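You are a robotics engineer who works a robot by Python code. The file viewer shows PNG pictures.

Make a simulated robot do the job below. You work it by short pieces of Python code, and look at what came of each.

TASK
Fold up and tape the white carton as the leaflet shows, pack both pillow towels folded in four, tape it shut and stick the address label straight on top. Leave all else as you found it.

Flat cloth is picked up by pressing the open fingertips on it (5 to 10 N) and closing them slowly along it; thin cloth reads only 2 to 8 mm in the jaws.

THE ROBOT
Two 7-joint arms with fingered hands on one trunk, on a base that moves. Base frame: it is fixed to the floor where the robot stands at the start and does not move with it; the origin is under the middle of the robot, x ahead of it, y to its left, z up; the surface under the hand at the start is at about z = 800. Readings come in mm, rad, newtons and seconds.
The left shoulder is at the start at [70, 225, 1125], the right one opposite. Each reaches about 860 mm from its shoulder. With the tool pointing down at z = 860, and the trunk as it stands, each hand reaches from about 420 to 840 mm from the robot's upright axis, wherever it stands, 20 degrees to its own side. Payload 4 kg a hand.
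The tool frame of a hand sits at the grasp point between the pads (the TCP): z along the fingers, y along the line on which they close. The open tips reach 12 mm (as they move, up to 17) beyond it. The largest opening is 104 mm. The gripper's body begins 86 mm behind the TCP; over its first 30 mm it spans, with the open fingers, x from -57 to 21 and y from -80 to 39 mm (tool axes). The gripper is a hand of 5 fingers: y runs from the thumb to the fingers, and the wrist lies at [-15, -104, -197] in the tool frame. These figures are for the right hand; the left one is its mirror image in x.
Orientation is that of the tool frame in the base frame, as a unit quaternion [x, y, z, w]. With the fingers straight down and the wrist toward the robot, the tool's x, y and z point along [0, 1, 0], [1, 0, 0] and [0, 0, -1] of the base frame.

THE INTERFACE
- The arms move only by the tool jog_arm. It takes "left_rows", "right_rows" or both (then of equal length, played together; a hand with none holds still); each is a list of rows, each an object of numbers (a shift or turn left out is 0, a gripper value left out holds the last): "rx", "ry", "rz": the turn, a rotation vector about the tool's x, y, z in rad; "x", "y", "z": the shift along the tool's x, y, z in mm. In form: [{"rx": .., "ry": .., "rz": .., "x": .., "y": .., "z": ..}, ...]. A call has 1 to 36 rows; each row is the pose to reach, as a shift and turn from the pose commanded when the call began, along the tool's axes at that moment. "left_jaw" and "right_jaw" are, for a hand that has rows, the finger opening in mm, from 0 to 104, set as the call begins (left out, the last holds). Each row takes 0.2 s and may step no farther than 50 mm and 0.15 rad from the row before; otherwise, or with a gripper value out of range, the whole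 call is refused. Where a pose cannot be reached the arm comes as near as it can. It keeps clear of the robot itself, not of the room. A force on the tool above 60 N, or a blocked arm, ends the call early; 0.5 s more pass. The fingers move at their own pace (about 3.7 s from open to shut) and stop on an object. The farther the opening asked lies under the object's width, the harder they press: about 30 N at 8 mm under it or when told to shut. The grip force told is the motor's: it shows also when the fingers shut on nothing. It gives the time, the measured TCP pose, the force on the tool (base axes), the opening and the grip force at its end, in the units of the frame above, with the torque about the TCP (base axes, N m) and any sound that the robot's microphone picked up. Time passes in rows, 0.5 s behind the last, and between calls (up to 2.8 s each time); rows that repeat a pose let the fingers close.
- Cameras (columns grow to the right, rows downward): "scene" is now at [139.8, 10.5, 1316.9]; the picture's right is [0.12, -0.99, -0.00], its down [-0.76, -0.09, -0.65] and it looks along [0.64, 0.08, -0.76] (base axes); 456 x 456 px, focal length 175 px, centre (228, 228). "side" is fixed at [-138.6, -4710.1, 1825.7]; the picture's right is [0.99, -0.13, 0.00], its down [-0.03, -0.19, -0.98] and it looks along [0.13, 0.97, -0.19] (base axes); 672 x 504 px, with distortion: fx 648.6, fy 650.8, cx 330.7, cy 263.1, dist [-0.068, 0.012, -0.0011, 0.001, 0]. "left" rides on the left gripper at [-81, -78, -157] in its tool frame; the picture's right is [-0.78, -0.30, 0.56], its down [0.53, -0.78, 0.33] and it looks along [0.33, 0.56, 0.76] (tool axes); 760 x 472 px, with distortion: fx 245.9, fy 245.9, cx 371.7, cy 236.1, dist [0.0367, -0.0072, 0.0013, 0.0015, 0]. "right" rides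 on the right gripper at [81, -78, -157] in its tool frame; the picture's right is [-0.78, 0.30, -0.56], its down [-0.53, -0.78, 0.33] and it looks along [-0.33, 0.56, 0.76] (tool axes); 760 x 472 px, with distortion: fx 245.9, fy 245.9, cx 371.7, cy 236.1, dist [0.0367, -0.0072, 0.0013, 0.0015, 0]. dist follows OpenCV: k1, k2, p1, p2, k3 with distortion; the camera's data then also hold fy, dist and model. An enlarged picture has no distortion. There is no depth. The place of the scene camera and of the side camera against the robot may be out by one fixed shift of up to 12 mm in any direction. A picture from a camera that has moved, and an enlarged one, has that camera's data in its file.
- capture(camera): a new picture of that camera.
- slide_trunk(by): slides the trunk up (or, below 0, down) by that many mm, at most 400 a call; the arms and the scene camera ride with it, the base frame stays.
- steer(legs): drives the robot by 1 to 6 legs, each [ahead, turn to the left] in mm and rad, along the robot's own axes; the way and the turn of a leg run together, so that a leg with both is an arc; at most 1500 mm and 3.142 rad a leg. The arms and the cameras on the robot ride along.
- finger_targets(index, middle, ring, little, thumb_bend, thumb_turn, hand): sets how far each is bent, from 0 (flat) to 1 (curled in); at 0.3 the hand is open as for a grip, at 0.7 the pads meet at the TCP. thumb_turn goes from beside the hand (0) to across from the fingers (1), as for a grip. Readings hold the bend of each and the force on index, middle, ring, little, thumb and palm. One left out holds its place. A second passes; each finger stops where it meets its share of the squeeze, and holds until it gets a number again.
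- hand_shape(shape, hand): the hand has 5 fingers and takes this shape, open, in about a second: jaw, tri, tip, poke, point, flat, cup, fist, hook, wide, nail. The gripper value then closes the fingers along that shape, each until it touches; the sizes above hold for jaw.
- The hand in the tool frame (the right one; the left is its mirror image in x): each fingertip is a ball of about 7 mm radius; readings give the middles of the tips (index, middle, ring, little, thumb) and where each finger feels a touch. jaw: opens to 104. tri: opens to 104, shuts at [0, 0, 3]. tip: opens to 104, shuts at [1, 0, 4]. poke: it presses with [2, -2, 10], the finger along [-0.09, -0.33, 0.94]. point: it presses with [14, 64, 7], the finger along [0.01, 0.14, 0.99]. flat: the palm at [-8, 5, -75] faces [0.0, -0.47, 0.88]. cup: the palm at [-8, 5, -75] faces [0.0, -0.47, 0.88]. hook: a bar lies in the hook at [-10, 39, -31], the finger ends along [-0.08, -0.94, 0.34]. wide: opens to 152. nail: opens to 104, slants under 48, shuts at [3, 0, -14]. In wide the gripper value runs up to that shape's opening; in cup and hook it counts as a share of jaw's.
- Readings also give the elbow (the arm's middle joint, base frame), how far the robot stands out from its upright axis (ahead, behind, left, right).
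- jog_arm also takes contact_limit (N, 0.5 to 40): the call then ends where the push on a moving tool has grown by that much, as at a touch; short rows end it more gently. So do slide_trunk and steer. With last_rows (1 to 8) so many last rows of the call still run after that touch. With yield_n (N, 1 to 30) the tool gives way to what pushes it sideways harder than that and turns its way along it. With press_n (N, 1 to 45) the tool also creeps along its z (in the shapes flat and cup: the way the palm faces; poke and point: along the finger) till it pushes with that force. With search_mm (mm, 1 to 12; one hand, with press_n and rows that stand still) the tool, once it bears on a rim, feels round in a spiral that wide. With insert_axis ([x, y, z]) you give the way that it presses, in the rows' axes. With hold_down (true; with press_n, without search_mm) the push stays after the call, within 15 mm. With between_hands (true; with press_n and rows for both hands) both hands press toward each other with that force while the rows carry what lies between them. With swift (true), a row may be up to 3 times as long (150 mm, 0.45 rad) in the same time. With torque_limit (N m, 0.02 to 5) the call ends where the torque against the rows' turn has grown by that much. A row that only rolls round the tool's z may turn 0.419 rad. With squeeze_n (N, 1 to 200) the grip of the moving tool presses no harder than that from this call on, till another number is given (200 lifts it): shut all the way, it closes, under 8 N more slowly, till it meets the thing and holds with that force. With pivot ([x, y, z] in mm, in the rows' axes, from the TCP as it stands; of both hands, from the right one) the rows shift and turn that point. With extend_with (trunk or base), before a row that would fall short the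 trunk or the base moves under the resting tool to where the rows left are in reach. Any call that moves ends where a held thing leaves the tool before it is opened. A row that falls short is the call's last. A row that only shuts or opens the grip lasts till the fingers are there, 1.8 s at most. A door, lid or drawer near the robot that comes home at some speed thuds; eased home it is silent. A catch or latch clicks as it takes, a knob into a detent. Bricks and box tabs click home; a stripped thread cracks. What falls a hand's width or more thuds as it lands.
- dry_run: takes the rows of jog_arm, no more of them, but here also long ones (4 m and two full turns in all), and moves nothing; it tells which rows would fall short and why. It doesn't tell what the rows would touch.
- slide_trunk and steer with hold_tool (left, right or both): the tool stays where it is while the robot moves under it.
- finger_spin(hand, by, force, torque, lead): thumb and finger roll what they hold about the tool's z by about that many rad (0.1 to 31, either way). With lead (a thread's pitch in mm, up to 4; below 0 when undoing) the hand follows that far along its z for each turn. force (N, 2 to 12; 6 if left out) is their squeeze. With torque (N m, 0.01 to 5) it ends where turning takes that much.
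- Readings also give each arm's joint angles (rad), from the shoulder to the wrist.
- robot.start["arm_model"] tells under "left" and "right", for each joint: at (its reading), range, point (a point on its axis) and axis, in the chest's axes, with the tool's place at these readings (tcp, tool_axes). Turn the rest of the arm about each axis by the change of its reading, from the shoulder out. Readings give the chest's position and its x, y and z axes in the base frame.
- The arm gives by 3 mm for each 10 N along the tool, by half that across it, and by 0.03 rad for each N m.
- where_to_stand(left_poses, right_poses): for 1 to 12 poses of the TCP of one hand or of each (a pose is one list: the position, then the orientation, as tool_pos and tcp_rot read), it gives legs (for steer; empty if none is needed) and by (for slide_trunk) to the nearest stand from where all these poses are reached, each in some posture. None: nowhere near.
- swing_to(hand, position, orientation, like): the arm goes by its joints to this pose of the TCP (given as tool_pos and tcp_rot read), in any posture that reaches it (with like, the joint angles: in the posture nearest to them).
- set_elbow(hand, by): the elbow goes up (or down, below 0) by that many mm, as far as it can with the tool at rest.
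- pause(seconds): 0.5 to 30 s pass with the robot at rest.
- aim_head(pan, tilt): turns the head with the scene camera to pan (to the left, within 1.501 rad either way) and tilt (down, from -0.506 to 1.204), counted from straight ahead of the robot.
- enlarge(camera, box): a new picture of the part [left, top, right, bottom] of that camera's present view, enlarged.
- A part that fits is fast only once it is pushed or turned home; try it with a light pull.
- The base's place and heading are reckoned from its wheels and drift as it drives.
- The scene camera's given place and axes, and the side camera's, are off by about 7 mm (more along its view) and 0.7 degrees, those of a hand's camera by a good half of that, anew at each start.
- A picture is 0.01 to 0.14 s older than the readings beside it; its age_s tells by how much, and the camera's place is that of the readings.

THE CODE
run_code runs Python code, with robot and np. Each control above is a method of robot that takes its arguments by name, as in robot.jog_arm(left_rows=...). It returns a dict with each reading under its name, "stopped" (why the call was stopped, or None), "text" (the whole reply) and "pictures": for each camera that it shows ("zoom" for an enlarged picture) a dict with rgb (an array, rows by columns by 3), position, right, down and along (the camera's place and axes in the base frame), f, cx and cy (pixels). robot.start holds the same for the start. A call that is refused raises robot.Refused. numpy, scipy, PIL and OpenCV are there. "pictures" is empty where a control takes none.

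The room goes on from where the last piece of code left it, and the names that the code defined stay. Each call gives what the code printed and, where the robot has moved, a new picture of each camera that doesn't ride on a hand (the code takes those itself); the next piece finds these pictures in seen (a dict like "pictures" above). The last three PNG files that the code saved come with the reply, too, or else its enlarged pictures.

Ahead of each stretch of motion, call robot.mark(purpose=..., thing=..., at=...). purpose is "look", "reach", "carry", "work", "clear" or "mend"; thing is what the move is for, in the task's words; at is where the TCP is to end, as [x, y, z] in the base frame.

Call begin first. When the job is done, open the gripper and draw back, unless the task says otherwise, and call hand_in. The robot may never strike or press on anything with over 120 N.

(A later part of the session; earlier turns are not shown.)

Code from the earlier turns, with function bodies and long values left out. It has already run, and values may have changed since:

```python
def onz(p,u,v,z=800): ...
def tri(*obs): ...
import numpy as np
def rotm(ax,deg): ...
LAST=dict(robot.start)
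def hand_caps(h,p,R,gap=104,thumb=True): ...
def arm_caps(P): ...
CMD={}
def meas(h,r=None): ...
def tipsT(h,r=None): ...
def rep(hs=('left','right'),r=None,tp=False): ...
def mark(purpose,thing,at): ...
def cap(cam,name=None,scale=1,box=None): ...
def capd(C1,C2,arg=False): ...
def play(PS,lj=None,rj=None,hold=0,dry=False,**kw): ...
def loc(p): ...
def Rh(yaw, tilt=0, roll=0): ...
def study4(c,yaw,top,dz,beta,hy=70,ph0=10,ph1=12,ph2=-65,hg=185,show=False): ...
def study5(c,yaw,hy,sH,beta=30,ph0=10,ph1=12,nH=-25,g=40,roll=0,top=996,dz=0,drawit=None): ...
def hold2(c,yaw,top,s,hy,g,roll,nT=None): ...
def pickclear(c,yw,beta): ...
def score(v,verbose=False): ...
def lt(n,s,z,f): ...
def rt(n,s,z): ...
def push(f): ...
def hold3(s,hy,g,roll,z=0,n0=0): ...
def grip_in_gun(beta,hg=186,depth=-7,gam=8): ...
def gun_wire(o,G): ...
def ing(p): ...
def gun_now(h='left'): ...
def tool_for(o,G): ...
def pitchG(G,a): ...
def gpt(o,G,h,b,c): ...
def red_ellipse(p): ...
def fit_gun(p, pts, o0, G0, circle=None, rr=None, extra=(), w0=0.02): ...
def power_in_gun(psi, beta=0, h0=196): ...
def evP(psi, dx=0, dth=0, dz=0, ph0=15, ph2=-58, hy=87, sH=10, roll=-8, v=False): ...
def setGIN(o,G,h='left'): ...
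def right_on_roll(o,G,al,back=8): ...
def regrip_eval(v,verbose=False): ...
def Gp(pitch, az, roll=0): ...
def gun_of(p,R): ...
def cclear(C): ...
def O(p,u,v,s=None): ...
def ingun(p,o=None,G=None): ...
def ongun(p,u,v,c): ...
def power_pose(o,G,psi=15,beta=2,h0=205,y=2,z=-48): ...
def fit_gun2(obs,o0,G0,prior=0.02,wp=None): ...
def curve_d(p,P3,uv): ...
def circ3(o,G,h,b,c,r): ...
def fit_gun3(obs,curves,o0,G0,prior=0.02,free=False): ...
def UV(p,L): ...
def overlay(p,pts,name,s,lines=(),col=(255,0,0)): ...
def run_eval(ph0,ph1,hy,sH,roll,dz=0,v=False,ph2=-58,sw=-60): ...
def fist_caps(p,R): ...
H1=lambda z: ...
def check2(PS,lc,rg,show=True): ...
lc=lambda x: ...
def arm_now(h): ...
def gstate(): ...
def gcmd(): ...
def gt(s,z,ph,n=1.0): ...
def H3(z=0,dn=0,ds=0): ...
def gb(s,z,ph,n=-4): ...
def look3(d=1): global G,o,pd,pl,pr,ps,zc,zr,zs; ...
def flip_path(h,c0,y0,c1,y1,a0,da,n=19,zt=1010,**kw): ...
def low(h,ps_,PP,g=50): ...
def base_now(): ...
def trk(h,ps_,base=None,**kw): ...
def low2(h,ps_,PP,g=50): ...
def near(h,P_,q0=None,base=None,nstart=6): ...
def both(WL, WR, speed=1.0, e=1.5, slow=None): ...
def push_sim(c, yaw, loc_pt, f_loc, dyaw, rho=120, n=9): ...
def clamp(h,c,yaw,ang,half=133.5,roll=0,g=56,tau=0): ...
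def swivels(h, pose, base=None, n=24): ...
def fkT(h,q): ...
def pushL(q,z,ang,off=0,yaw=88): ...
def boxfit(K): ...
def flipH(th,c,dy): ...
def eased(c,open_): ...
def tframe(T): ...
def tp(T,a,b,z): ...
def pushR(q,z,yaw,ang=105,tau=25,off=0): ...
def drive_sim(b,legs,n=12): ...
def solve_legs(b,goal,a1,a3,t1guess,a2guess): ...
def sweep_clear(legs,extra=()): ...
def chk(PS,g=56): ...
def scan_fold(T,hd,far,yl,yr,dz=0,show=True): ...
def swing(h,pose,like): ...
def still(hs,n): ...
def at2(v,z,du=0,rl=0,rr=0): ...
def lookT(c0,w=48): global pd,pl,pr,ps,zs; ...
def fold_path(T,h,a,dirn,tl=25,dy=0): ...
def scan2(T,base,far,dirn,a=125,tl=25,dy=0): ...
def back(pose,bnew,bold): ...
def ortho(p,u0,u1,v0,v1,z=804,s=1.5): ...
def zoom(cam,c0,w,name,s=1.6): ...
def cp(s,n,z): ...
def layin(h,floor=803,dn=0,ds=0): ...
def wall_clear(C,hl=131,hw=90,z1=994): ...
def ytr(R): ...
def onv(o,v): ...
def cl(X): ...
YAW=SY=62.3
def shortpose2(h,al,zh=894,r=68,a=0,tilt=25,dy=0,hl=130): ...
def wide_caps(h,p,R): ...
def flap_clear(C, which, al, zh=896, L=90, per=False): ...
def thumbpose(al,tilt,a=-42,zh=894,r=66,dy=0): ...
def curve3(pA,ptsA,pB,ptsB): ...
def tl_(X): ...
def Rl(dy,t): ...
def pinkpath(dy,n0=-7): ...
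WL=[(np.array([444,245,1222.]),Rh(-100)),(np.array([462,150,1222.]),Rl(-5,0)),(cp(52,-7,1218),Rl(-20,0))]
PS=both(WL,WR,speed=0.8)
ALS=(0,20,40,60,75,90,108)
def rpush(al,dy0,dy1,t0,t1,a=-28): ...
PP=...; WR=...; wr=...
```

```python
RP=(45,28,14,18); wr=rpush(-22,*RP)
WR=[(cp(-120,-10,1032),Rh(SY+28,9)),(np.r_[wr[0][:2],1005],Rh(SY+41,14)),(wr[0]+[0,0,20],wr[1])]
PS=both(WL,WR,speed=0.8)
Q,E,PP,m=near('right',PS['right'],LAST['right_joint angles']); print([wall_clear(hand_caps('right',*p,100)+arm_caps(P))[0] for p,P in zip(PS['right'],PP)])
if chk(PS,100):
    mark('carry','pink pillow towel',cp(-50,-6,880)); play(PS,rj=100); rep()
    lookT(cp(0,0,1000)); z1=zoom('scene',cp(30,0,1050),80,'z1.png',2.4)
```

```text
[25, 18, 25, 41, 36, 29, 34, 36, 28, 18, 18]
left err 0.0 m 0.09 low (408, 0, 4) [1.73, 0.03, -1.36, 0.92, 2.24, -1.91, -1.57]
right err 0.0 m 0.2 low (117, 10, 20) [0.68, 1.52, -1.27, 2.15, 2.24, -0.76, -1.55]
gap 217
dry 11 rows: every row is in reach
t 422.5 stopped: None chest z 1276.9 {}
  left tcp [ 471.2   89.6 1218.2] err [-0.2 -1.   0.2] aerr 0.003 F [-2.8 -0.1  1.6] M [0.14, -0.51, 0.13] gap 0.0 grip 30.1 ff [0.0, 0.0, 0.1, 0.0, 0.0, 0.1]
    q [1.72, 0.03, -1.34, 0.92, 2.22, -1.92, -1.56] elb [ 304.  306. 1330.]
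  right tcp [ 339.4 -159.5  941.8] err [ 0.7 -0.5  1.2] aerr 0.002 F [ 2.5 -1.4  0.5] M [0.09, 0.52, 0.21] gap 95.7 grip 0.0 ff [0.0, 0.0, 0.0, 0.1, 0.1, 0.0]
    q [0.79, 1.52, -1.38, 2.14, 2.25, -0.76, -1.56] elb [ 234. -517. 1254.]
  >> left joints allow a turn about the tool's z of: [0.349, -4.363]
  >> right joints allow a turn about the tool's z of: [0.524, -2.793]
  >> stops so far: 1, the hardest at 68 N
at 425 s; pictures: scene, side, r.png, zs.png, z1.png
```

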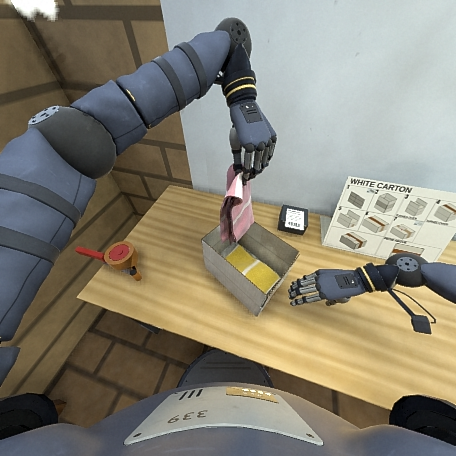

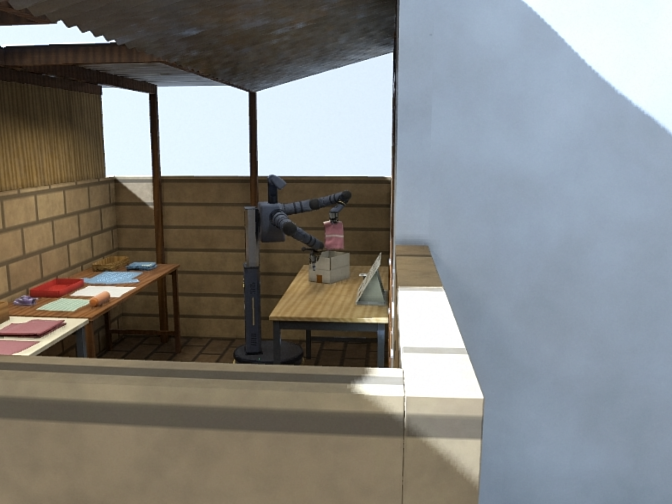

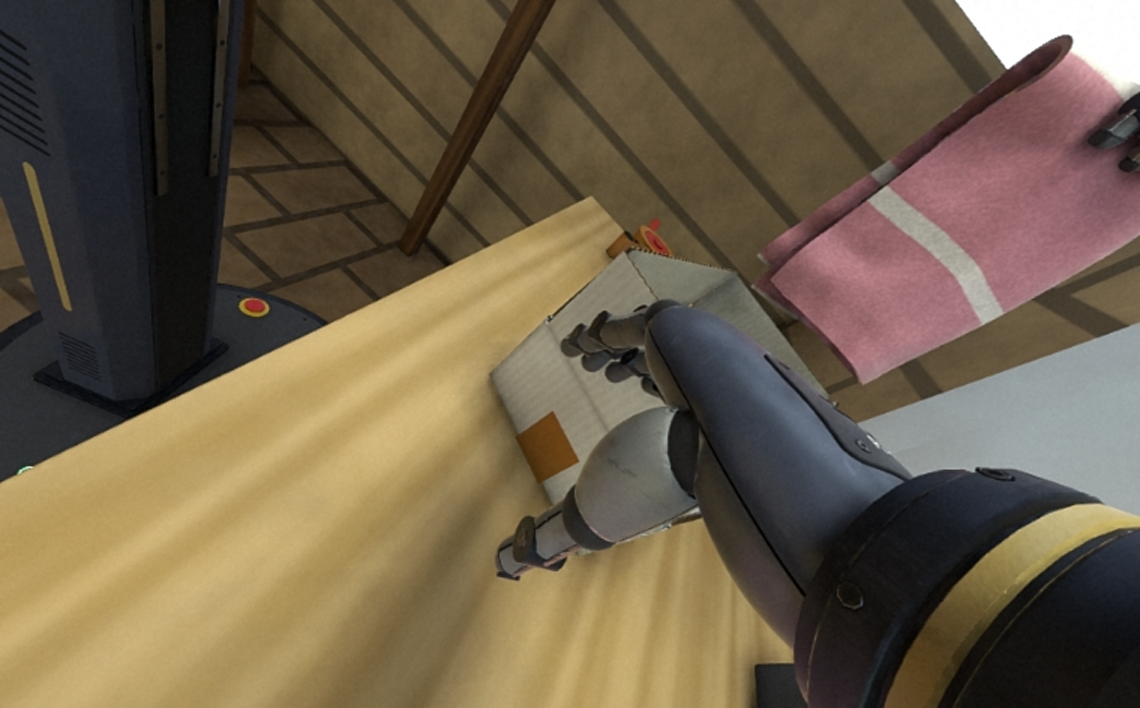

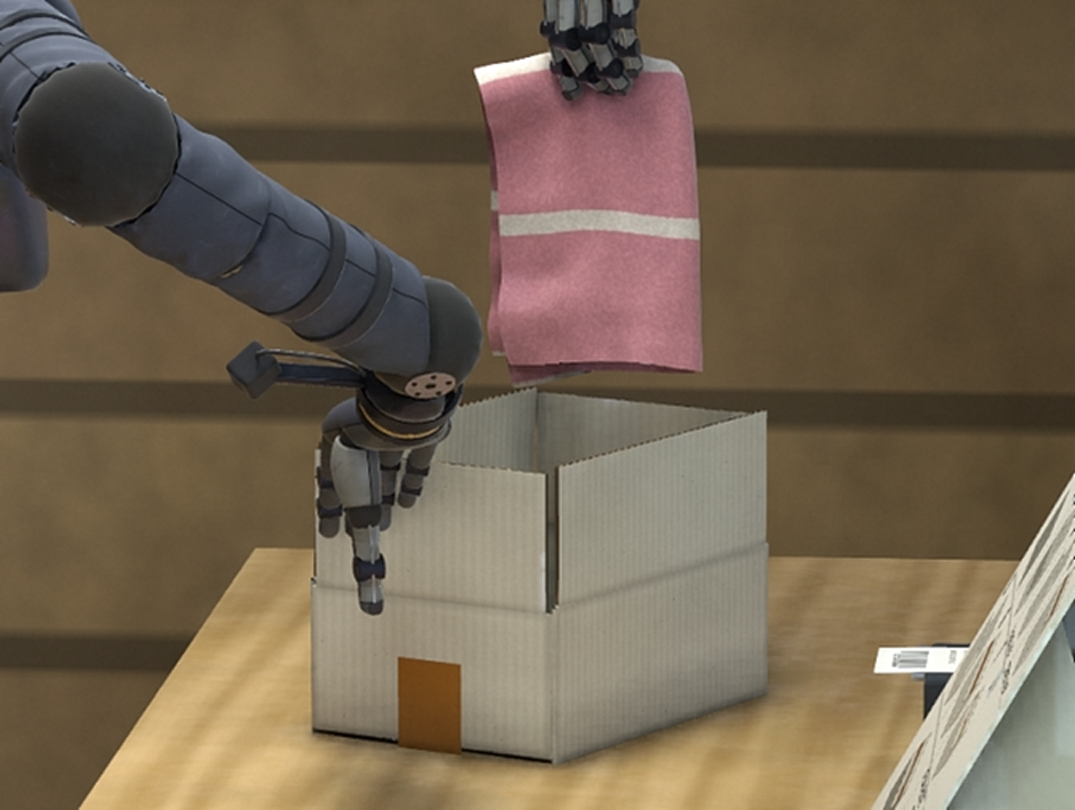

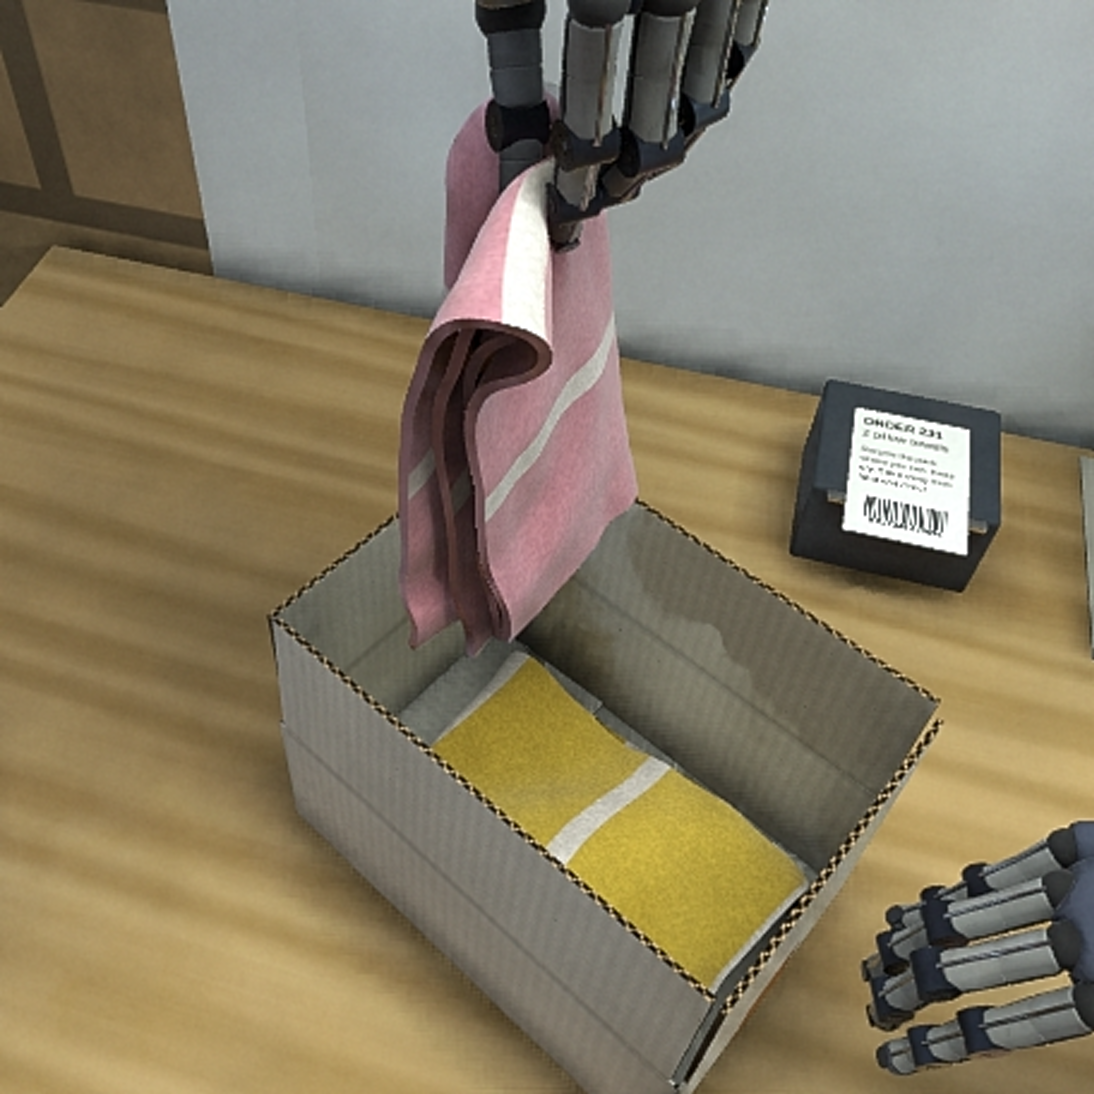

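```python
W=[(cp(s,-6,z),Rl(dy,t)) for s,z,t,dy in ((60,1130,0,-21),(76,1042,0,-22),(58,1014,0,-22),(16,986,-1,-22),(-24,950,-2,-22),(-46,912,-2,-21),(-53,882,-2,-20))]
PS=both(W,None,speed=0.45)
Q,E,PP,m=near('left',PS['left'],LAST['left_joint angles']); print([wall_clear(hand_caps('left',*p,0)+arm_caps(P))[0] for p,P in zip(PS['left'],PP)], capd(hand_caps('left',*W[-1],36),hand_caps('right',*CMD['right'],100)))
if chk(PS,0):
    play(PS); rep(('left',))
    pl=cap('left','l.png',1.5); z1=zoom('scene',[440,40,950],70,'z1.png',2.4)
```

```text
[215, 196, 177, 159, 140, 121, 102, 83, 66, 53, 51, 45, 41, 39, 39, 39, 36, 26, 16, 12, 11] 46.59311362077317
left err 0.0 m 0.1 low (71, 20, 4) [1.12, -0.07, -1.5, 1.01, 1.75, -1.46, -1.66]
dry 21 rows: every row is in reach
t 430.5 stopped: None chest z 1276.6 {}
  left tcp [421.1  -2.8 882.1] err [-0.6 -0.9  0.1] aerr 0.004 F [-2.4 -0.7  0.5] M [0.08, -0.26, 0.13] gap 0.0 grip 30.0 ff [0.1, 0.0, 0.1, 0.0, 0.0, 0.1]
    q [1.19, -0.08, -1.62, 1.02, 1.87, -1.4, -1.67] elb [ 292.  265. 1154.]
  >> left joints allow a turn about the tool's z of: [0.524, -3.665]
  >> stops so far: 1, the hardest at 68 N
at 430 s; pictures: scene, side, l.png, z1.png
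```

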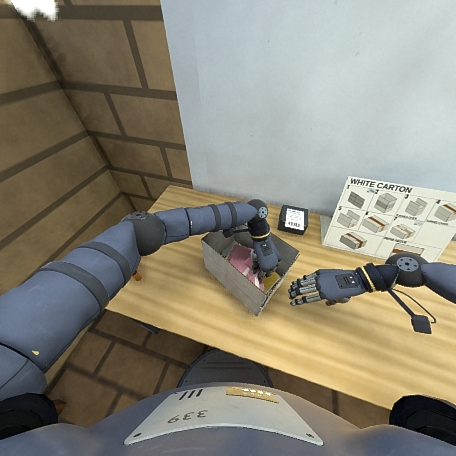

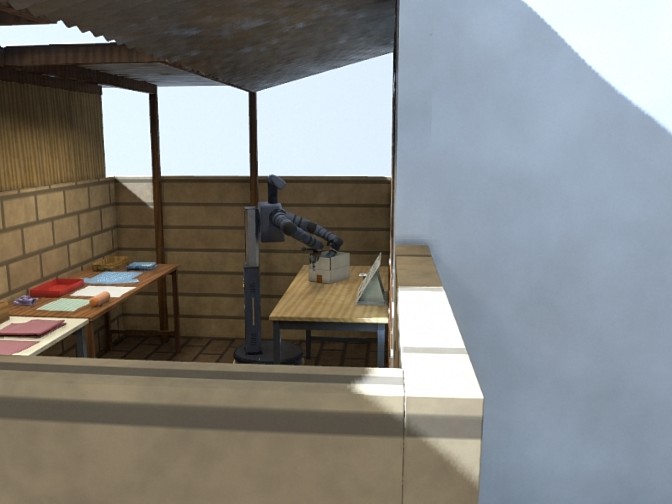

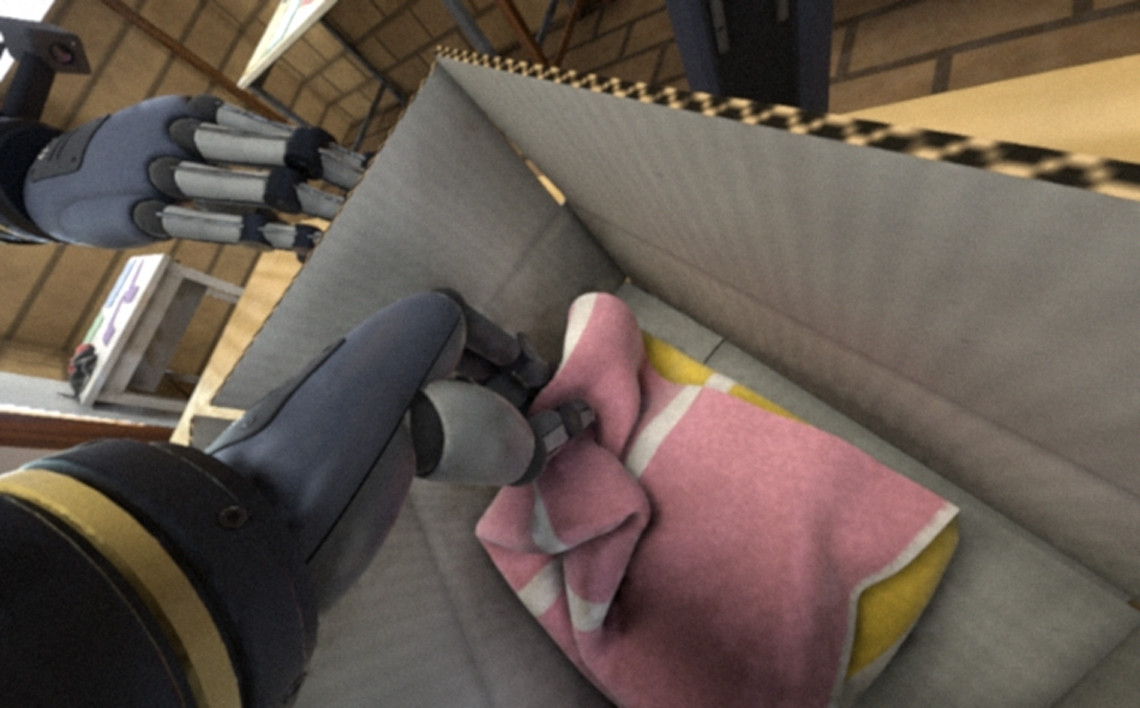

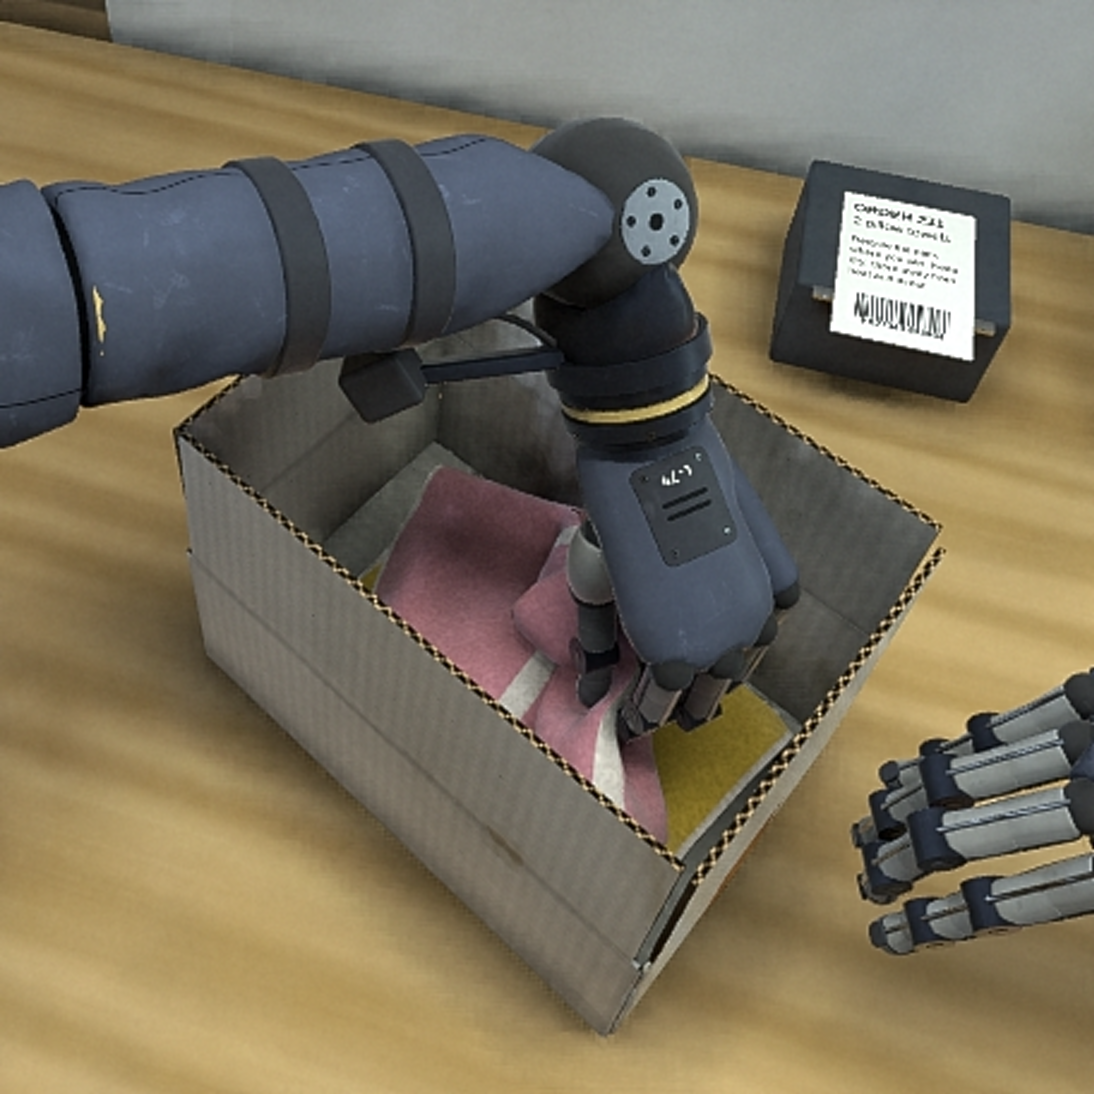

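```python
z1['S']=2.4
print('open corner',cl(onz(*O(pl,958,508),852)),'stripe open',cl(onz(*O(pl,692,388),852)),'crest open',cl(onz(*O(pl,590,295),890)),'hem mid',cl(onz(*O(pl,855,590),852)))
print('spine free corner',cl(onz(*O(z1,440,465),865)),cl(onz(*O(z1,440,465),850)), 'bulge',[ (cl(X),e) for X,e in [tri(O(z1,512,612),O(pl,650,510))]], [(cl(X),e) for X,e in [tri(O(z1,578,512),O(pl,478,532))]])
print([cl(t).tolist() for t in tipsT('left')])
z2=zoom('left',cp(-10,-25,860),150,'z2.png',1.5); z3=zoom('scene',cp(0,-20,860),34,'z3.png',2)
```

```text
open corner [ 67.  76. 852.] stripe open [-26.  53. 852.] crest open [-86.  57. 890.] hem mid [ 65.  32. 852.]
spine free corner [ 94. -47. 865.] [101. -55. 850.] bulge [(array([  6.,   2., 885.]), [0.9, 0.9])] [(array([ -6., -18., 959.]), [0.7, 0.7])]
[[-65.0, 4.0, 876.0], [-57.0, -15.0, 880.0], [-64.0, -32.0, 880.0], [-71.0, -46.0, 893.0], [-48.0, 6.0, 882.0]]
at 430 s; pictures: z2.png, z3.png
```

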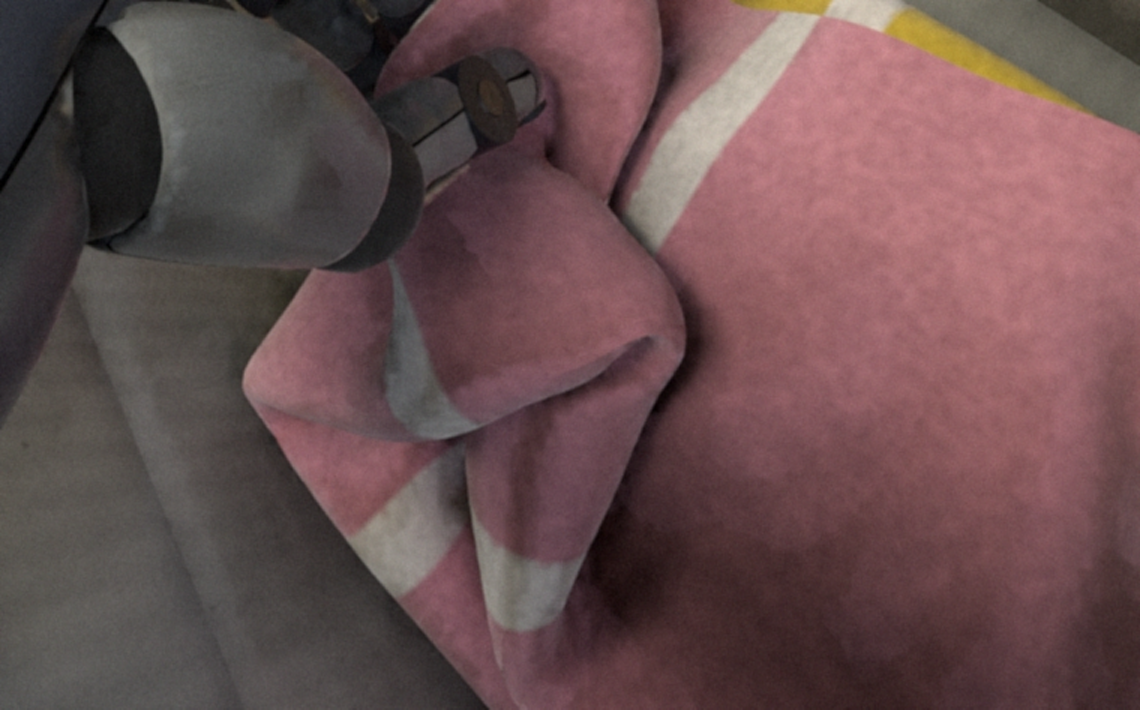

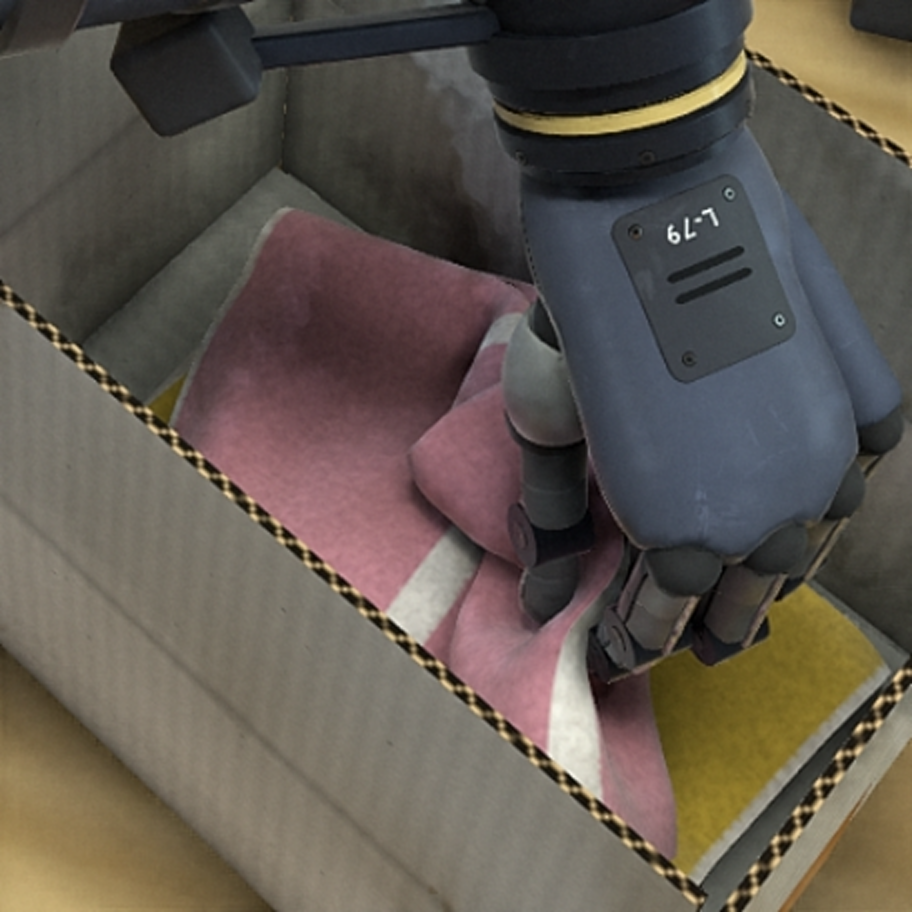

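```python
out=[]
for dy in (-25,-35,-45):
  for t in (-8,0,8,16):
    row=[]
    for z in (880,895,910):
        best=None
        for s in range(-90,-20,2):
            c_=wall_clear(hand_caps('left',cp(s,-4,z),Rl(dy,t),30))
            if c_[0]>=4: best=s; break
        row.append(best)
    R_=Rl(dy,t); rel=lambda q:(rotm('z',SY).T@R_@np.array(q)).round().tolist()
    print(dy,t,row,'open',rel([-59,51,-8]),'spine',rel([35,-50,-9]))
```

```text
-25 -8 [-48, -48, -48] open [-22.0, 75.0, 5.0] spine [29.0, -53.0, 13.0]
-25 0 [-54, -54, -54] open [-21.0, 75.0, 8.0] spine [31.0, -53.0, 9.0]
-25 8 [-62, -62, -62] open [-20.0, 75.0, 11.0] spine [31.0, -53.0, 5.0]
-25 16 [None, -70, -70] open [-18.0, 75.0, 14.0] spine [32.0, -53.0, 0.0]
-35 -8 [-44, -44, -44] open [-9.0, 78.0, 7.0] spine [19.0, -57.0, 12.0]
-35 0 [-52, -52, -52] open [-8.0, 78.0, 8.0] spine [21.0, -57.0, 9.0]
-35 8 [None, -58, -58] open [-7.0, 78.0, 9.0] spine [22.0, -57.0, 6.0]
-35 16 [None, None, -68] open [-5.0, 78.0, 10.0] spine [23.0, -57.0, 3.0]
-45 -8 [None, -42, -42] open [4.0, 78.0, 9.0] spine [9.0, -60.0, 10.0]
-45 0 [None, -50, -50] open [6.0, 78.0, 8.0] spine [11.0, -60.0, 9.0]
-45 8 [None, None, -58] open [7.0, 78.0, 7.0] spine [12.0, -60.0, 7.0]
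-45 16 [None, None, -66] open [8.0, 78.0, 6.0] spine [13.0, -60.0, 6.0]
at 430 s; pictures: none, as the robot has not moved
```

```python
W=[(cp(s,n,z),Rl(dy,t)) for s,n,z,t,dy in ((-46,-6,925,-1,-23),(-10,-6,995,0,-26),(55,-7,1048,0,-28),(103,-8,1048,0,-28))]
PS=both(W,None,speed=0.55)
Q,E,PP,m=near('left',PS['left'],LAST['left_joint angles']); print([wall_clear(hand_caps('left',*p,0)+arm_caps(P))[0] for p,P in zip(PS['left'],PP)])
if chk(PS,0):
    mark('mend','pink pillow towel',W[-1][0]); play(PS); rep(('left',))
    pl=cap('left','l.png',1.5); z1=zoom('scene',[460,70,950],70,'z1.png',2.4)
```

```text
[11, 15, 23, 34, 40, 44, 54, 65, 72, 64, 50, 46]
left err 0.0 m 0.15 low (79, 0, 4) [1.48, 0.04, -1.49, 0.81, 2.04, -1.85, -1.98]
dry 12 rows: every row is in reach
t 433.2 stopped: None chest z 1277.0 {}
  left tcp [ 495.7  134.8 1048.5] err [-0.3 -0.5  0.5] aerr 0.003 F [-3.7 -3.4 -1.1] M [0.33, -0.47, -0.12] gap 0.0 grip 29.8 ff [0.1, 0.0, 0.0, 0.0, 0.1, 0.0]
    q [1.47, 0.04, -1.46, 0.81, 2.02, -1.86, -1.97] elb [ 307.  308. 1246.]
  >> left joints allow a turn about the tool's z of: [1.047, -4.712]
  >> stops so far: 1, the hardest at 68 N
at 434 s; pictures: scene, side, l.png, z1.png
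```

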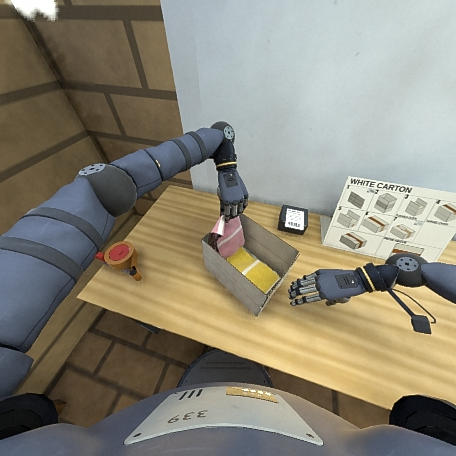

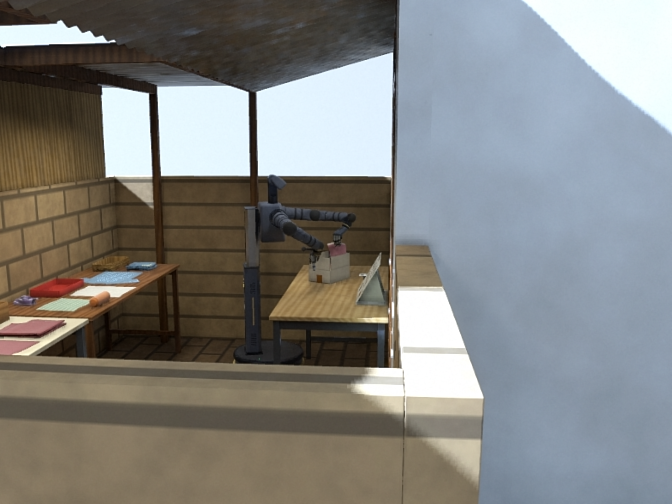

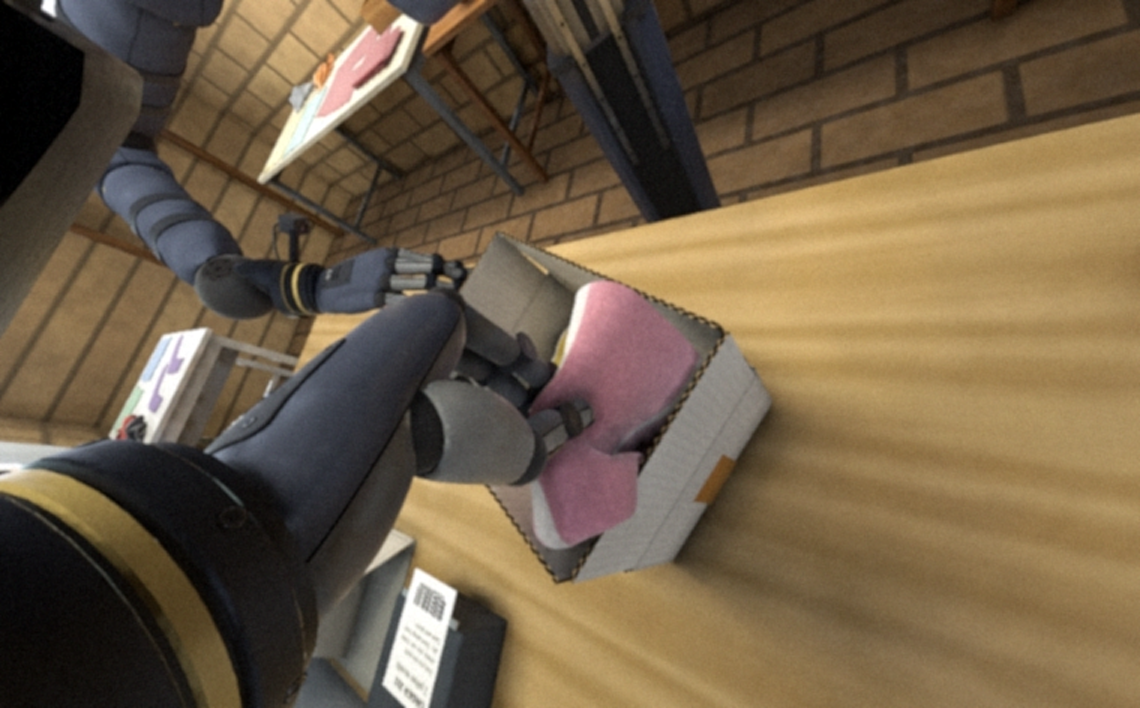

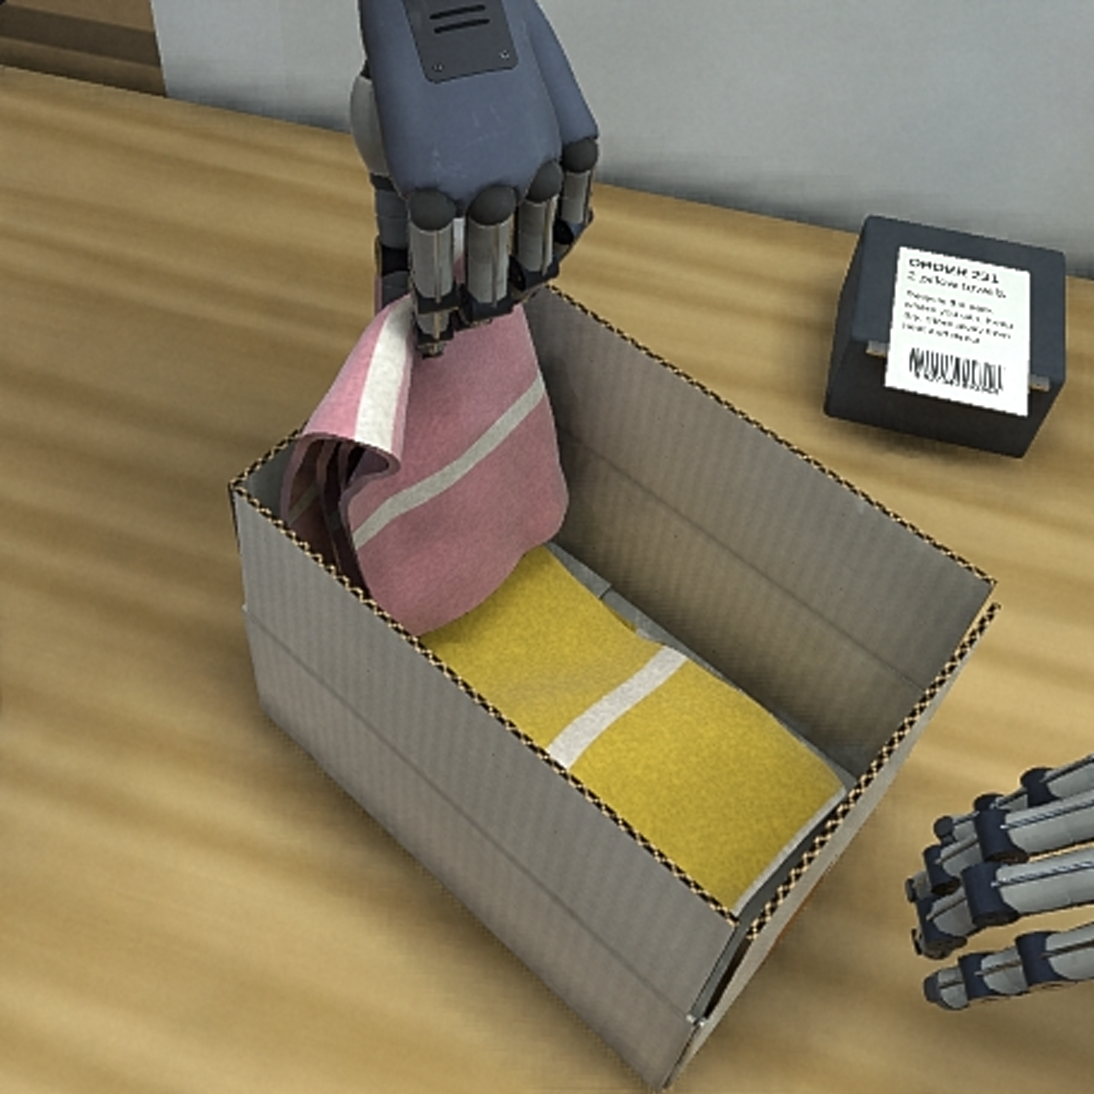

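```python
W=[(cp(s,-8,z),Rl(dy,t)) for s,z,t,dy in ((101,1026,0,-28),(80,1006,0,-29),(40,982,1,-32),(-5,953,2,-36),(-38,922,3,-39),(-54,898,4,-40))]
PS=both(W,None,speed=0.42)
Q,E,PP,m=near('left',PS['left'],LAST['left_joint angles']); print([wall_clear(hand_caps('left',*p,0)+arm_caps(P))[0] for p,P in zip(PS['left'],PP)])
print([round(capd(hand_caps('left',*p,0)[2:3],arm_caps(P))) for p,P in zip(PS['left'],PP)],Q[:,6].round(2), capd(hand_caps('left',*meas('left'),0)[2:3],arm_now('left')))
if chk(PS,0):
    mark('carry','pink pillow towel',W[-1][0]); play(PS); rep(('left',))
    pl=cap('left','l.png',1.5); z1=zoom('scene',[440,40,950],70,'z1.png',2.4)
```

```text
[41, 27, 28, 33, 42, 41, 42, 42, 43, 42, 31, 19, 8, 5]
[-28, -26, -26, -27, -27, -27, -26, -25, -24, -23, -21, -19, -16, -15] [-2. -2. -2. -2. -2. -2. -2. -2. -2. -2. -2. -2. -2. -2.] -26.816285632381266
left err 0.0 m 0.16 low (88, 13, 4) [1.17, -0.19, -1.53, 0.8, 1.85, -1.67, -2.05]
dry 14 rows: every row is in reach
t 437.8 stopped: None chest z 1276.7 {}
  left tcp [422.1  -4.5 898.4] err [-0.9 -0.8  0.4] aerr 0.004 F [-1.7  0.7 -0.7] M [-0.07, -0.11, 0.19] gap 0.0 grip 30.0 ff [0.1, 0.0, 0.0, 0.0, 0.1, 0.0]
    q [1.2, -0.19, -1.59, 0.81, 1.91, -1.64, -2.05] elb [ 298.  227. 1161.]
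  >> left joints allow a turn about the tool's z of: [0.349, -4.363]
  >> stops so far: 1, the hardest at 68 N
at 438 s; pictures: scene, side, l.png, z1.png
```

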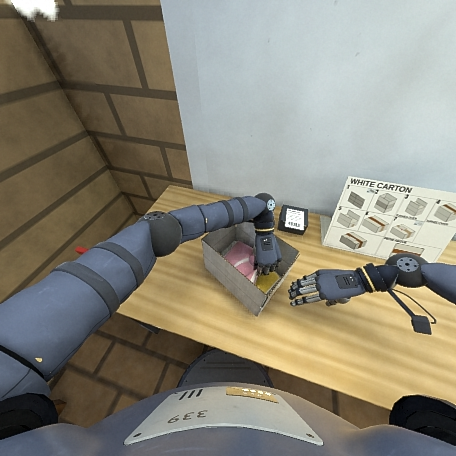

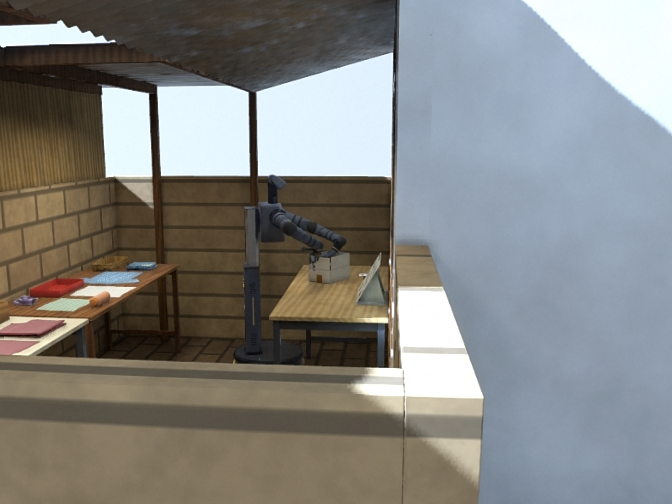

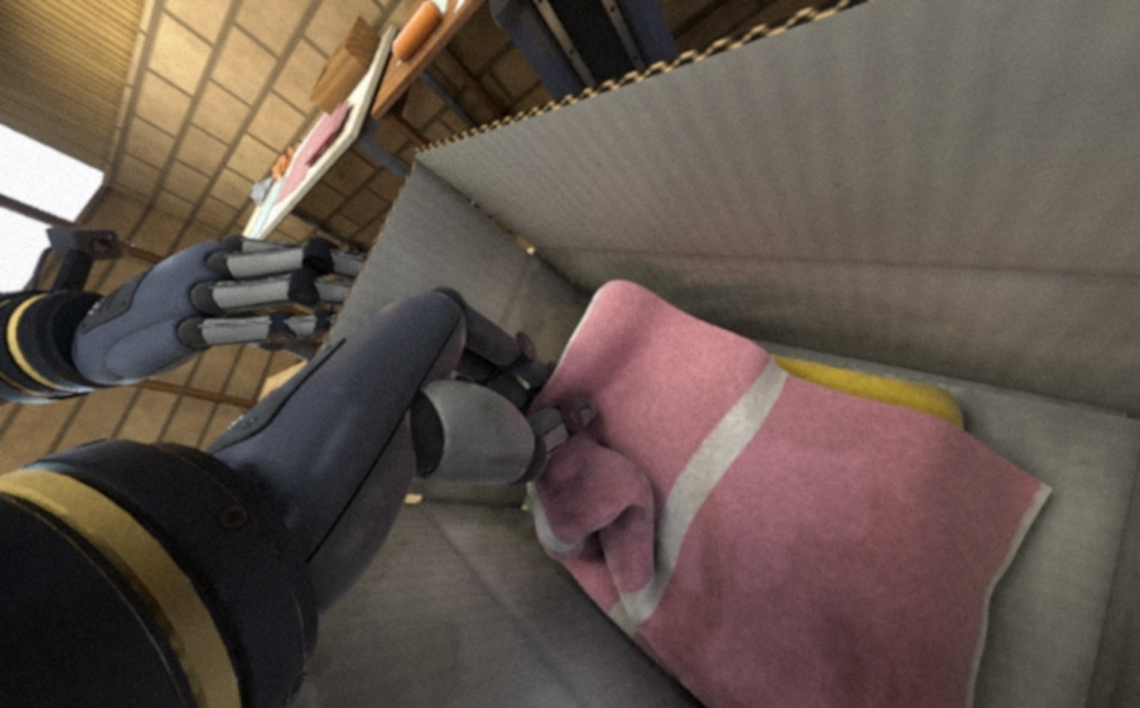

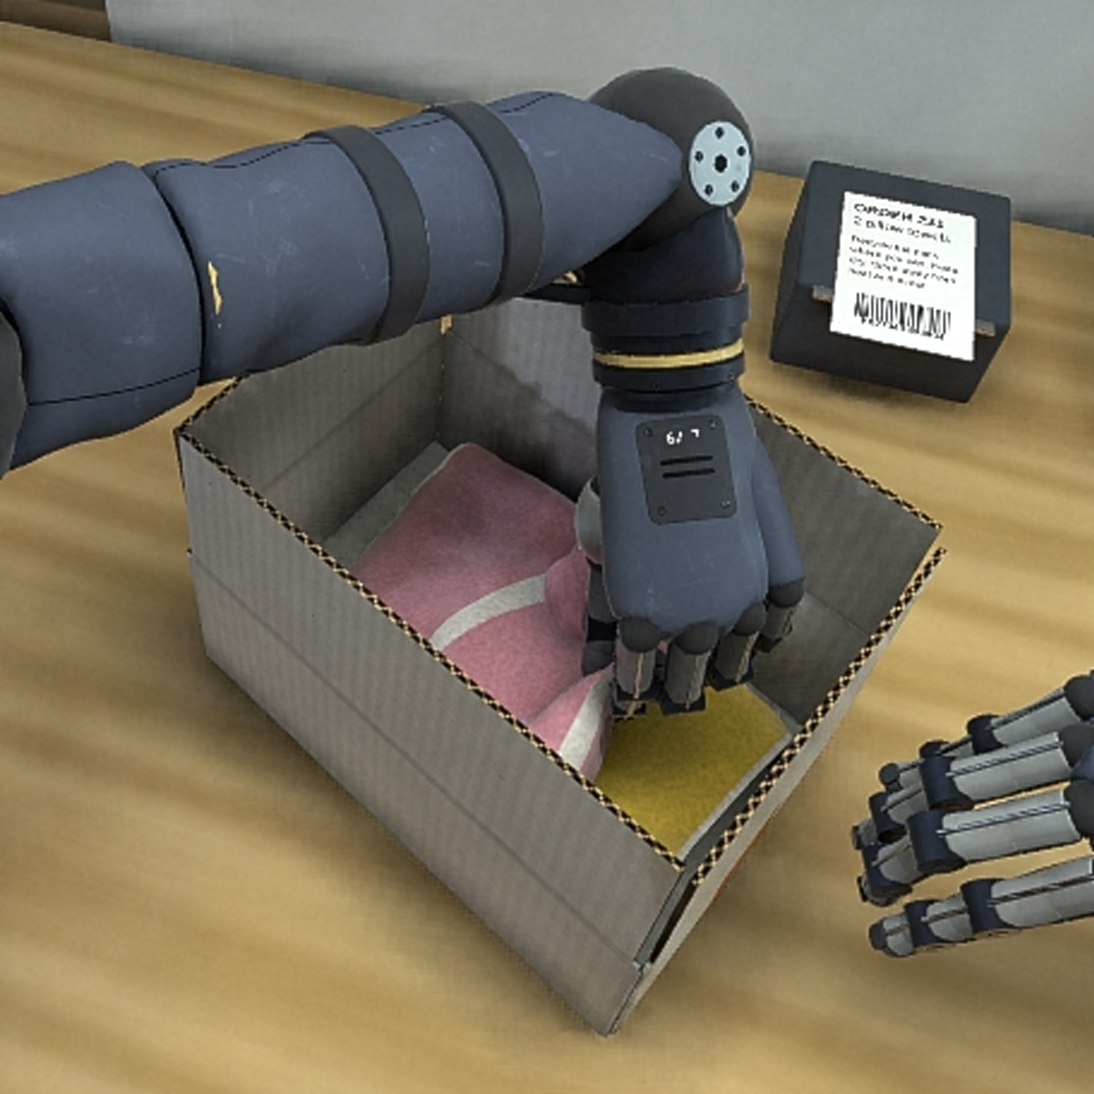

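```python
R0=CMD['left'][1]
W=[(cp(-54,-8,904),R0),(cp(-52,-7,945),Rl(-37,4)),(cp(-25,0,1005),Rl(-22,8)),(cp(25,12,1045),Rl(-8,15))]
PS=both(W,None,speed=0.8,slow=[24,1.5,1,1])
Q,E,PP,m=near('left',PS['left'],LAST['left_joint angles']); print([wall_clear(hand_caps('left',*p,36)+arm_caps(P))[0] for p,P in zip(PS['left'],PP)])
if chk(PS,36):
    mark('clear','pink pillow towel',W[-1][0]); play(PS,lj=38); rep(('left',))
    pl=cap('left','l.png',1.5); z1=zoom('scene',[440,40,950],70,'z1.png',2.4)
```

```text
[4, 4, 4, 4, 4, 5, 7, 25, 48, 63, 70, 75, 77]
left err 0.0 m 0.21 low (87, 0, 20) [1.26, 0.21, -1.25, 1.18, 2.1, -1.61, -1.51]
dry 13 rows: every row is in reach
t 441.6 stopped: None chest z 1276.6 {}
  left tcp [ 442.1   74.3 1045.6] err [ 0.1 -1.2  0.6] aerr 0.005 F [-3.1 -1.1 -1.7] M [-0.1, -0.19, -0.03] gap 38.0 grip 0.1 ff [0.0, 0.1, 0.0, 0.0, 0.0, 0.0]
    q [1.31, 0.22, -1.35, 1.19, 2.18, -1.56, -1.54] elb [ 277.  364. 1198.]
  >> left joints allow a turn about the tool's z of: [1.571, -4.712]
  >> stops so far: 1, the hardest at 68 N
at 442 s; pictures: scene, side, l.png, z1.png
```

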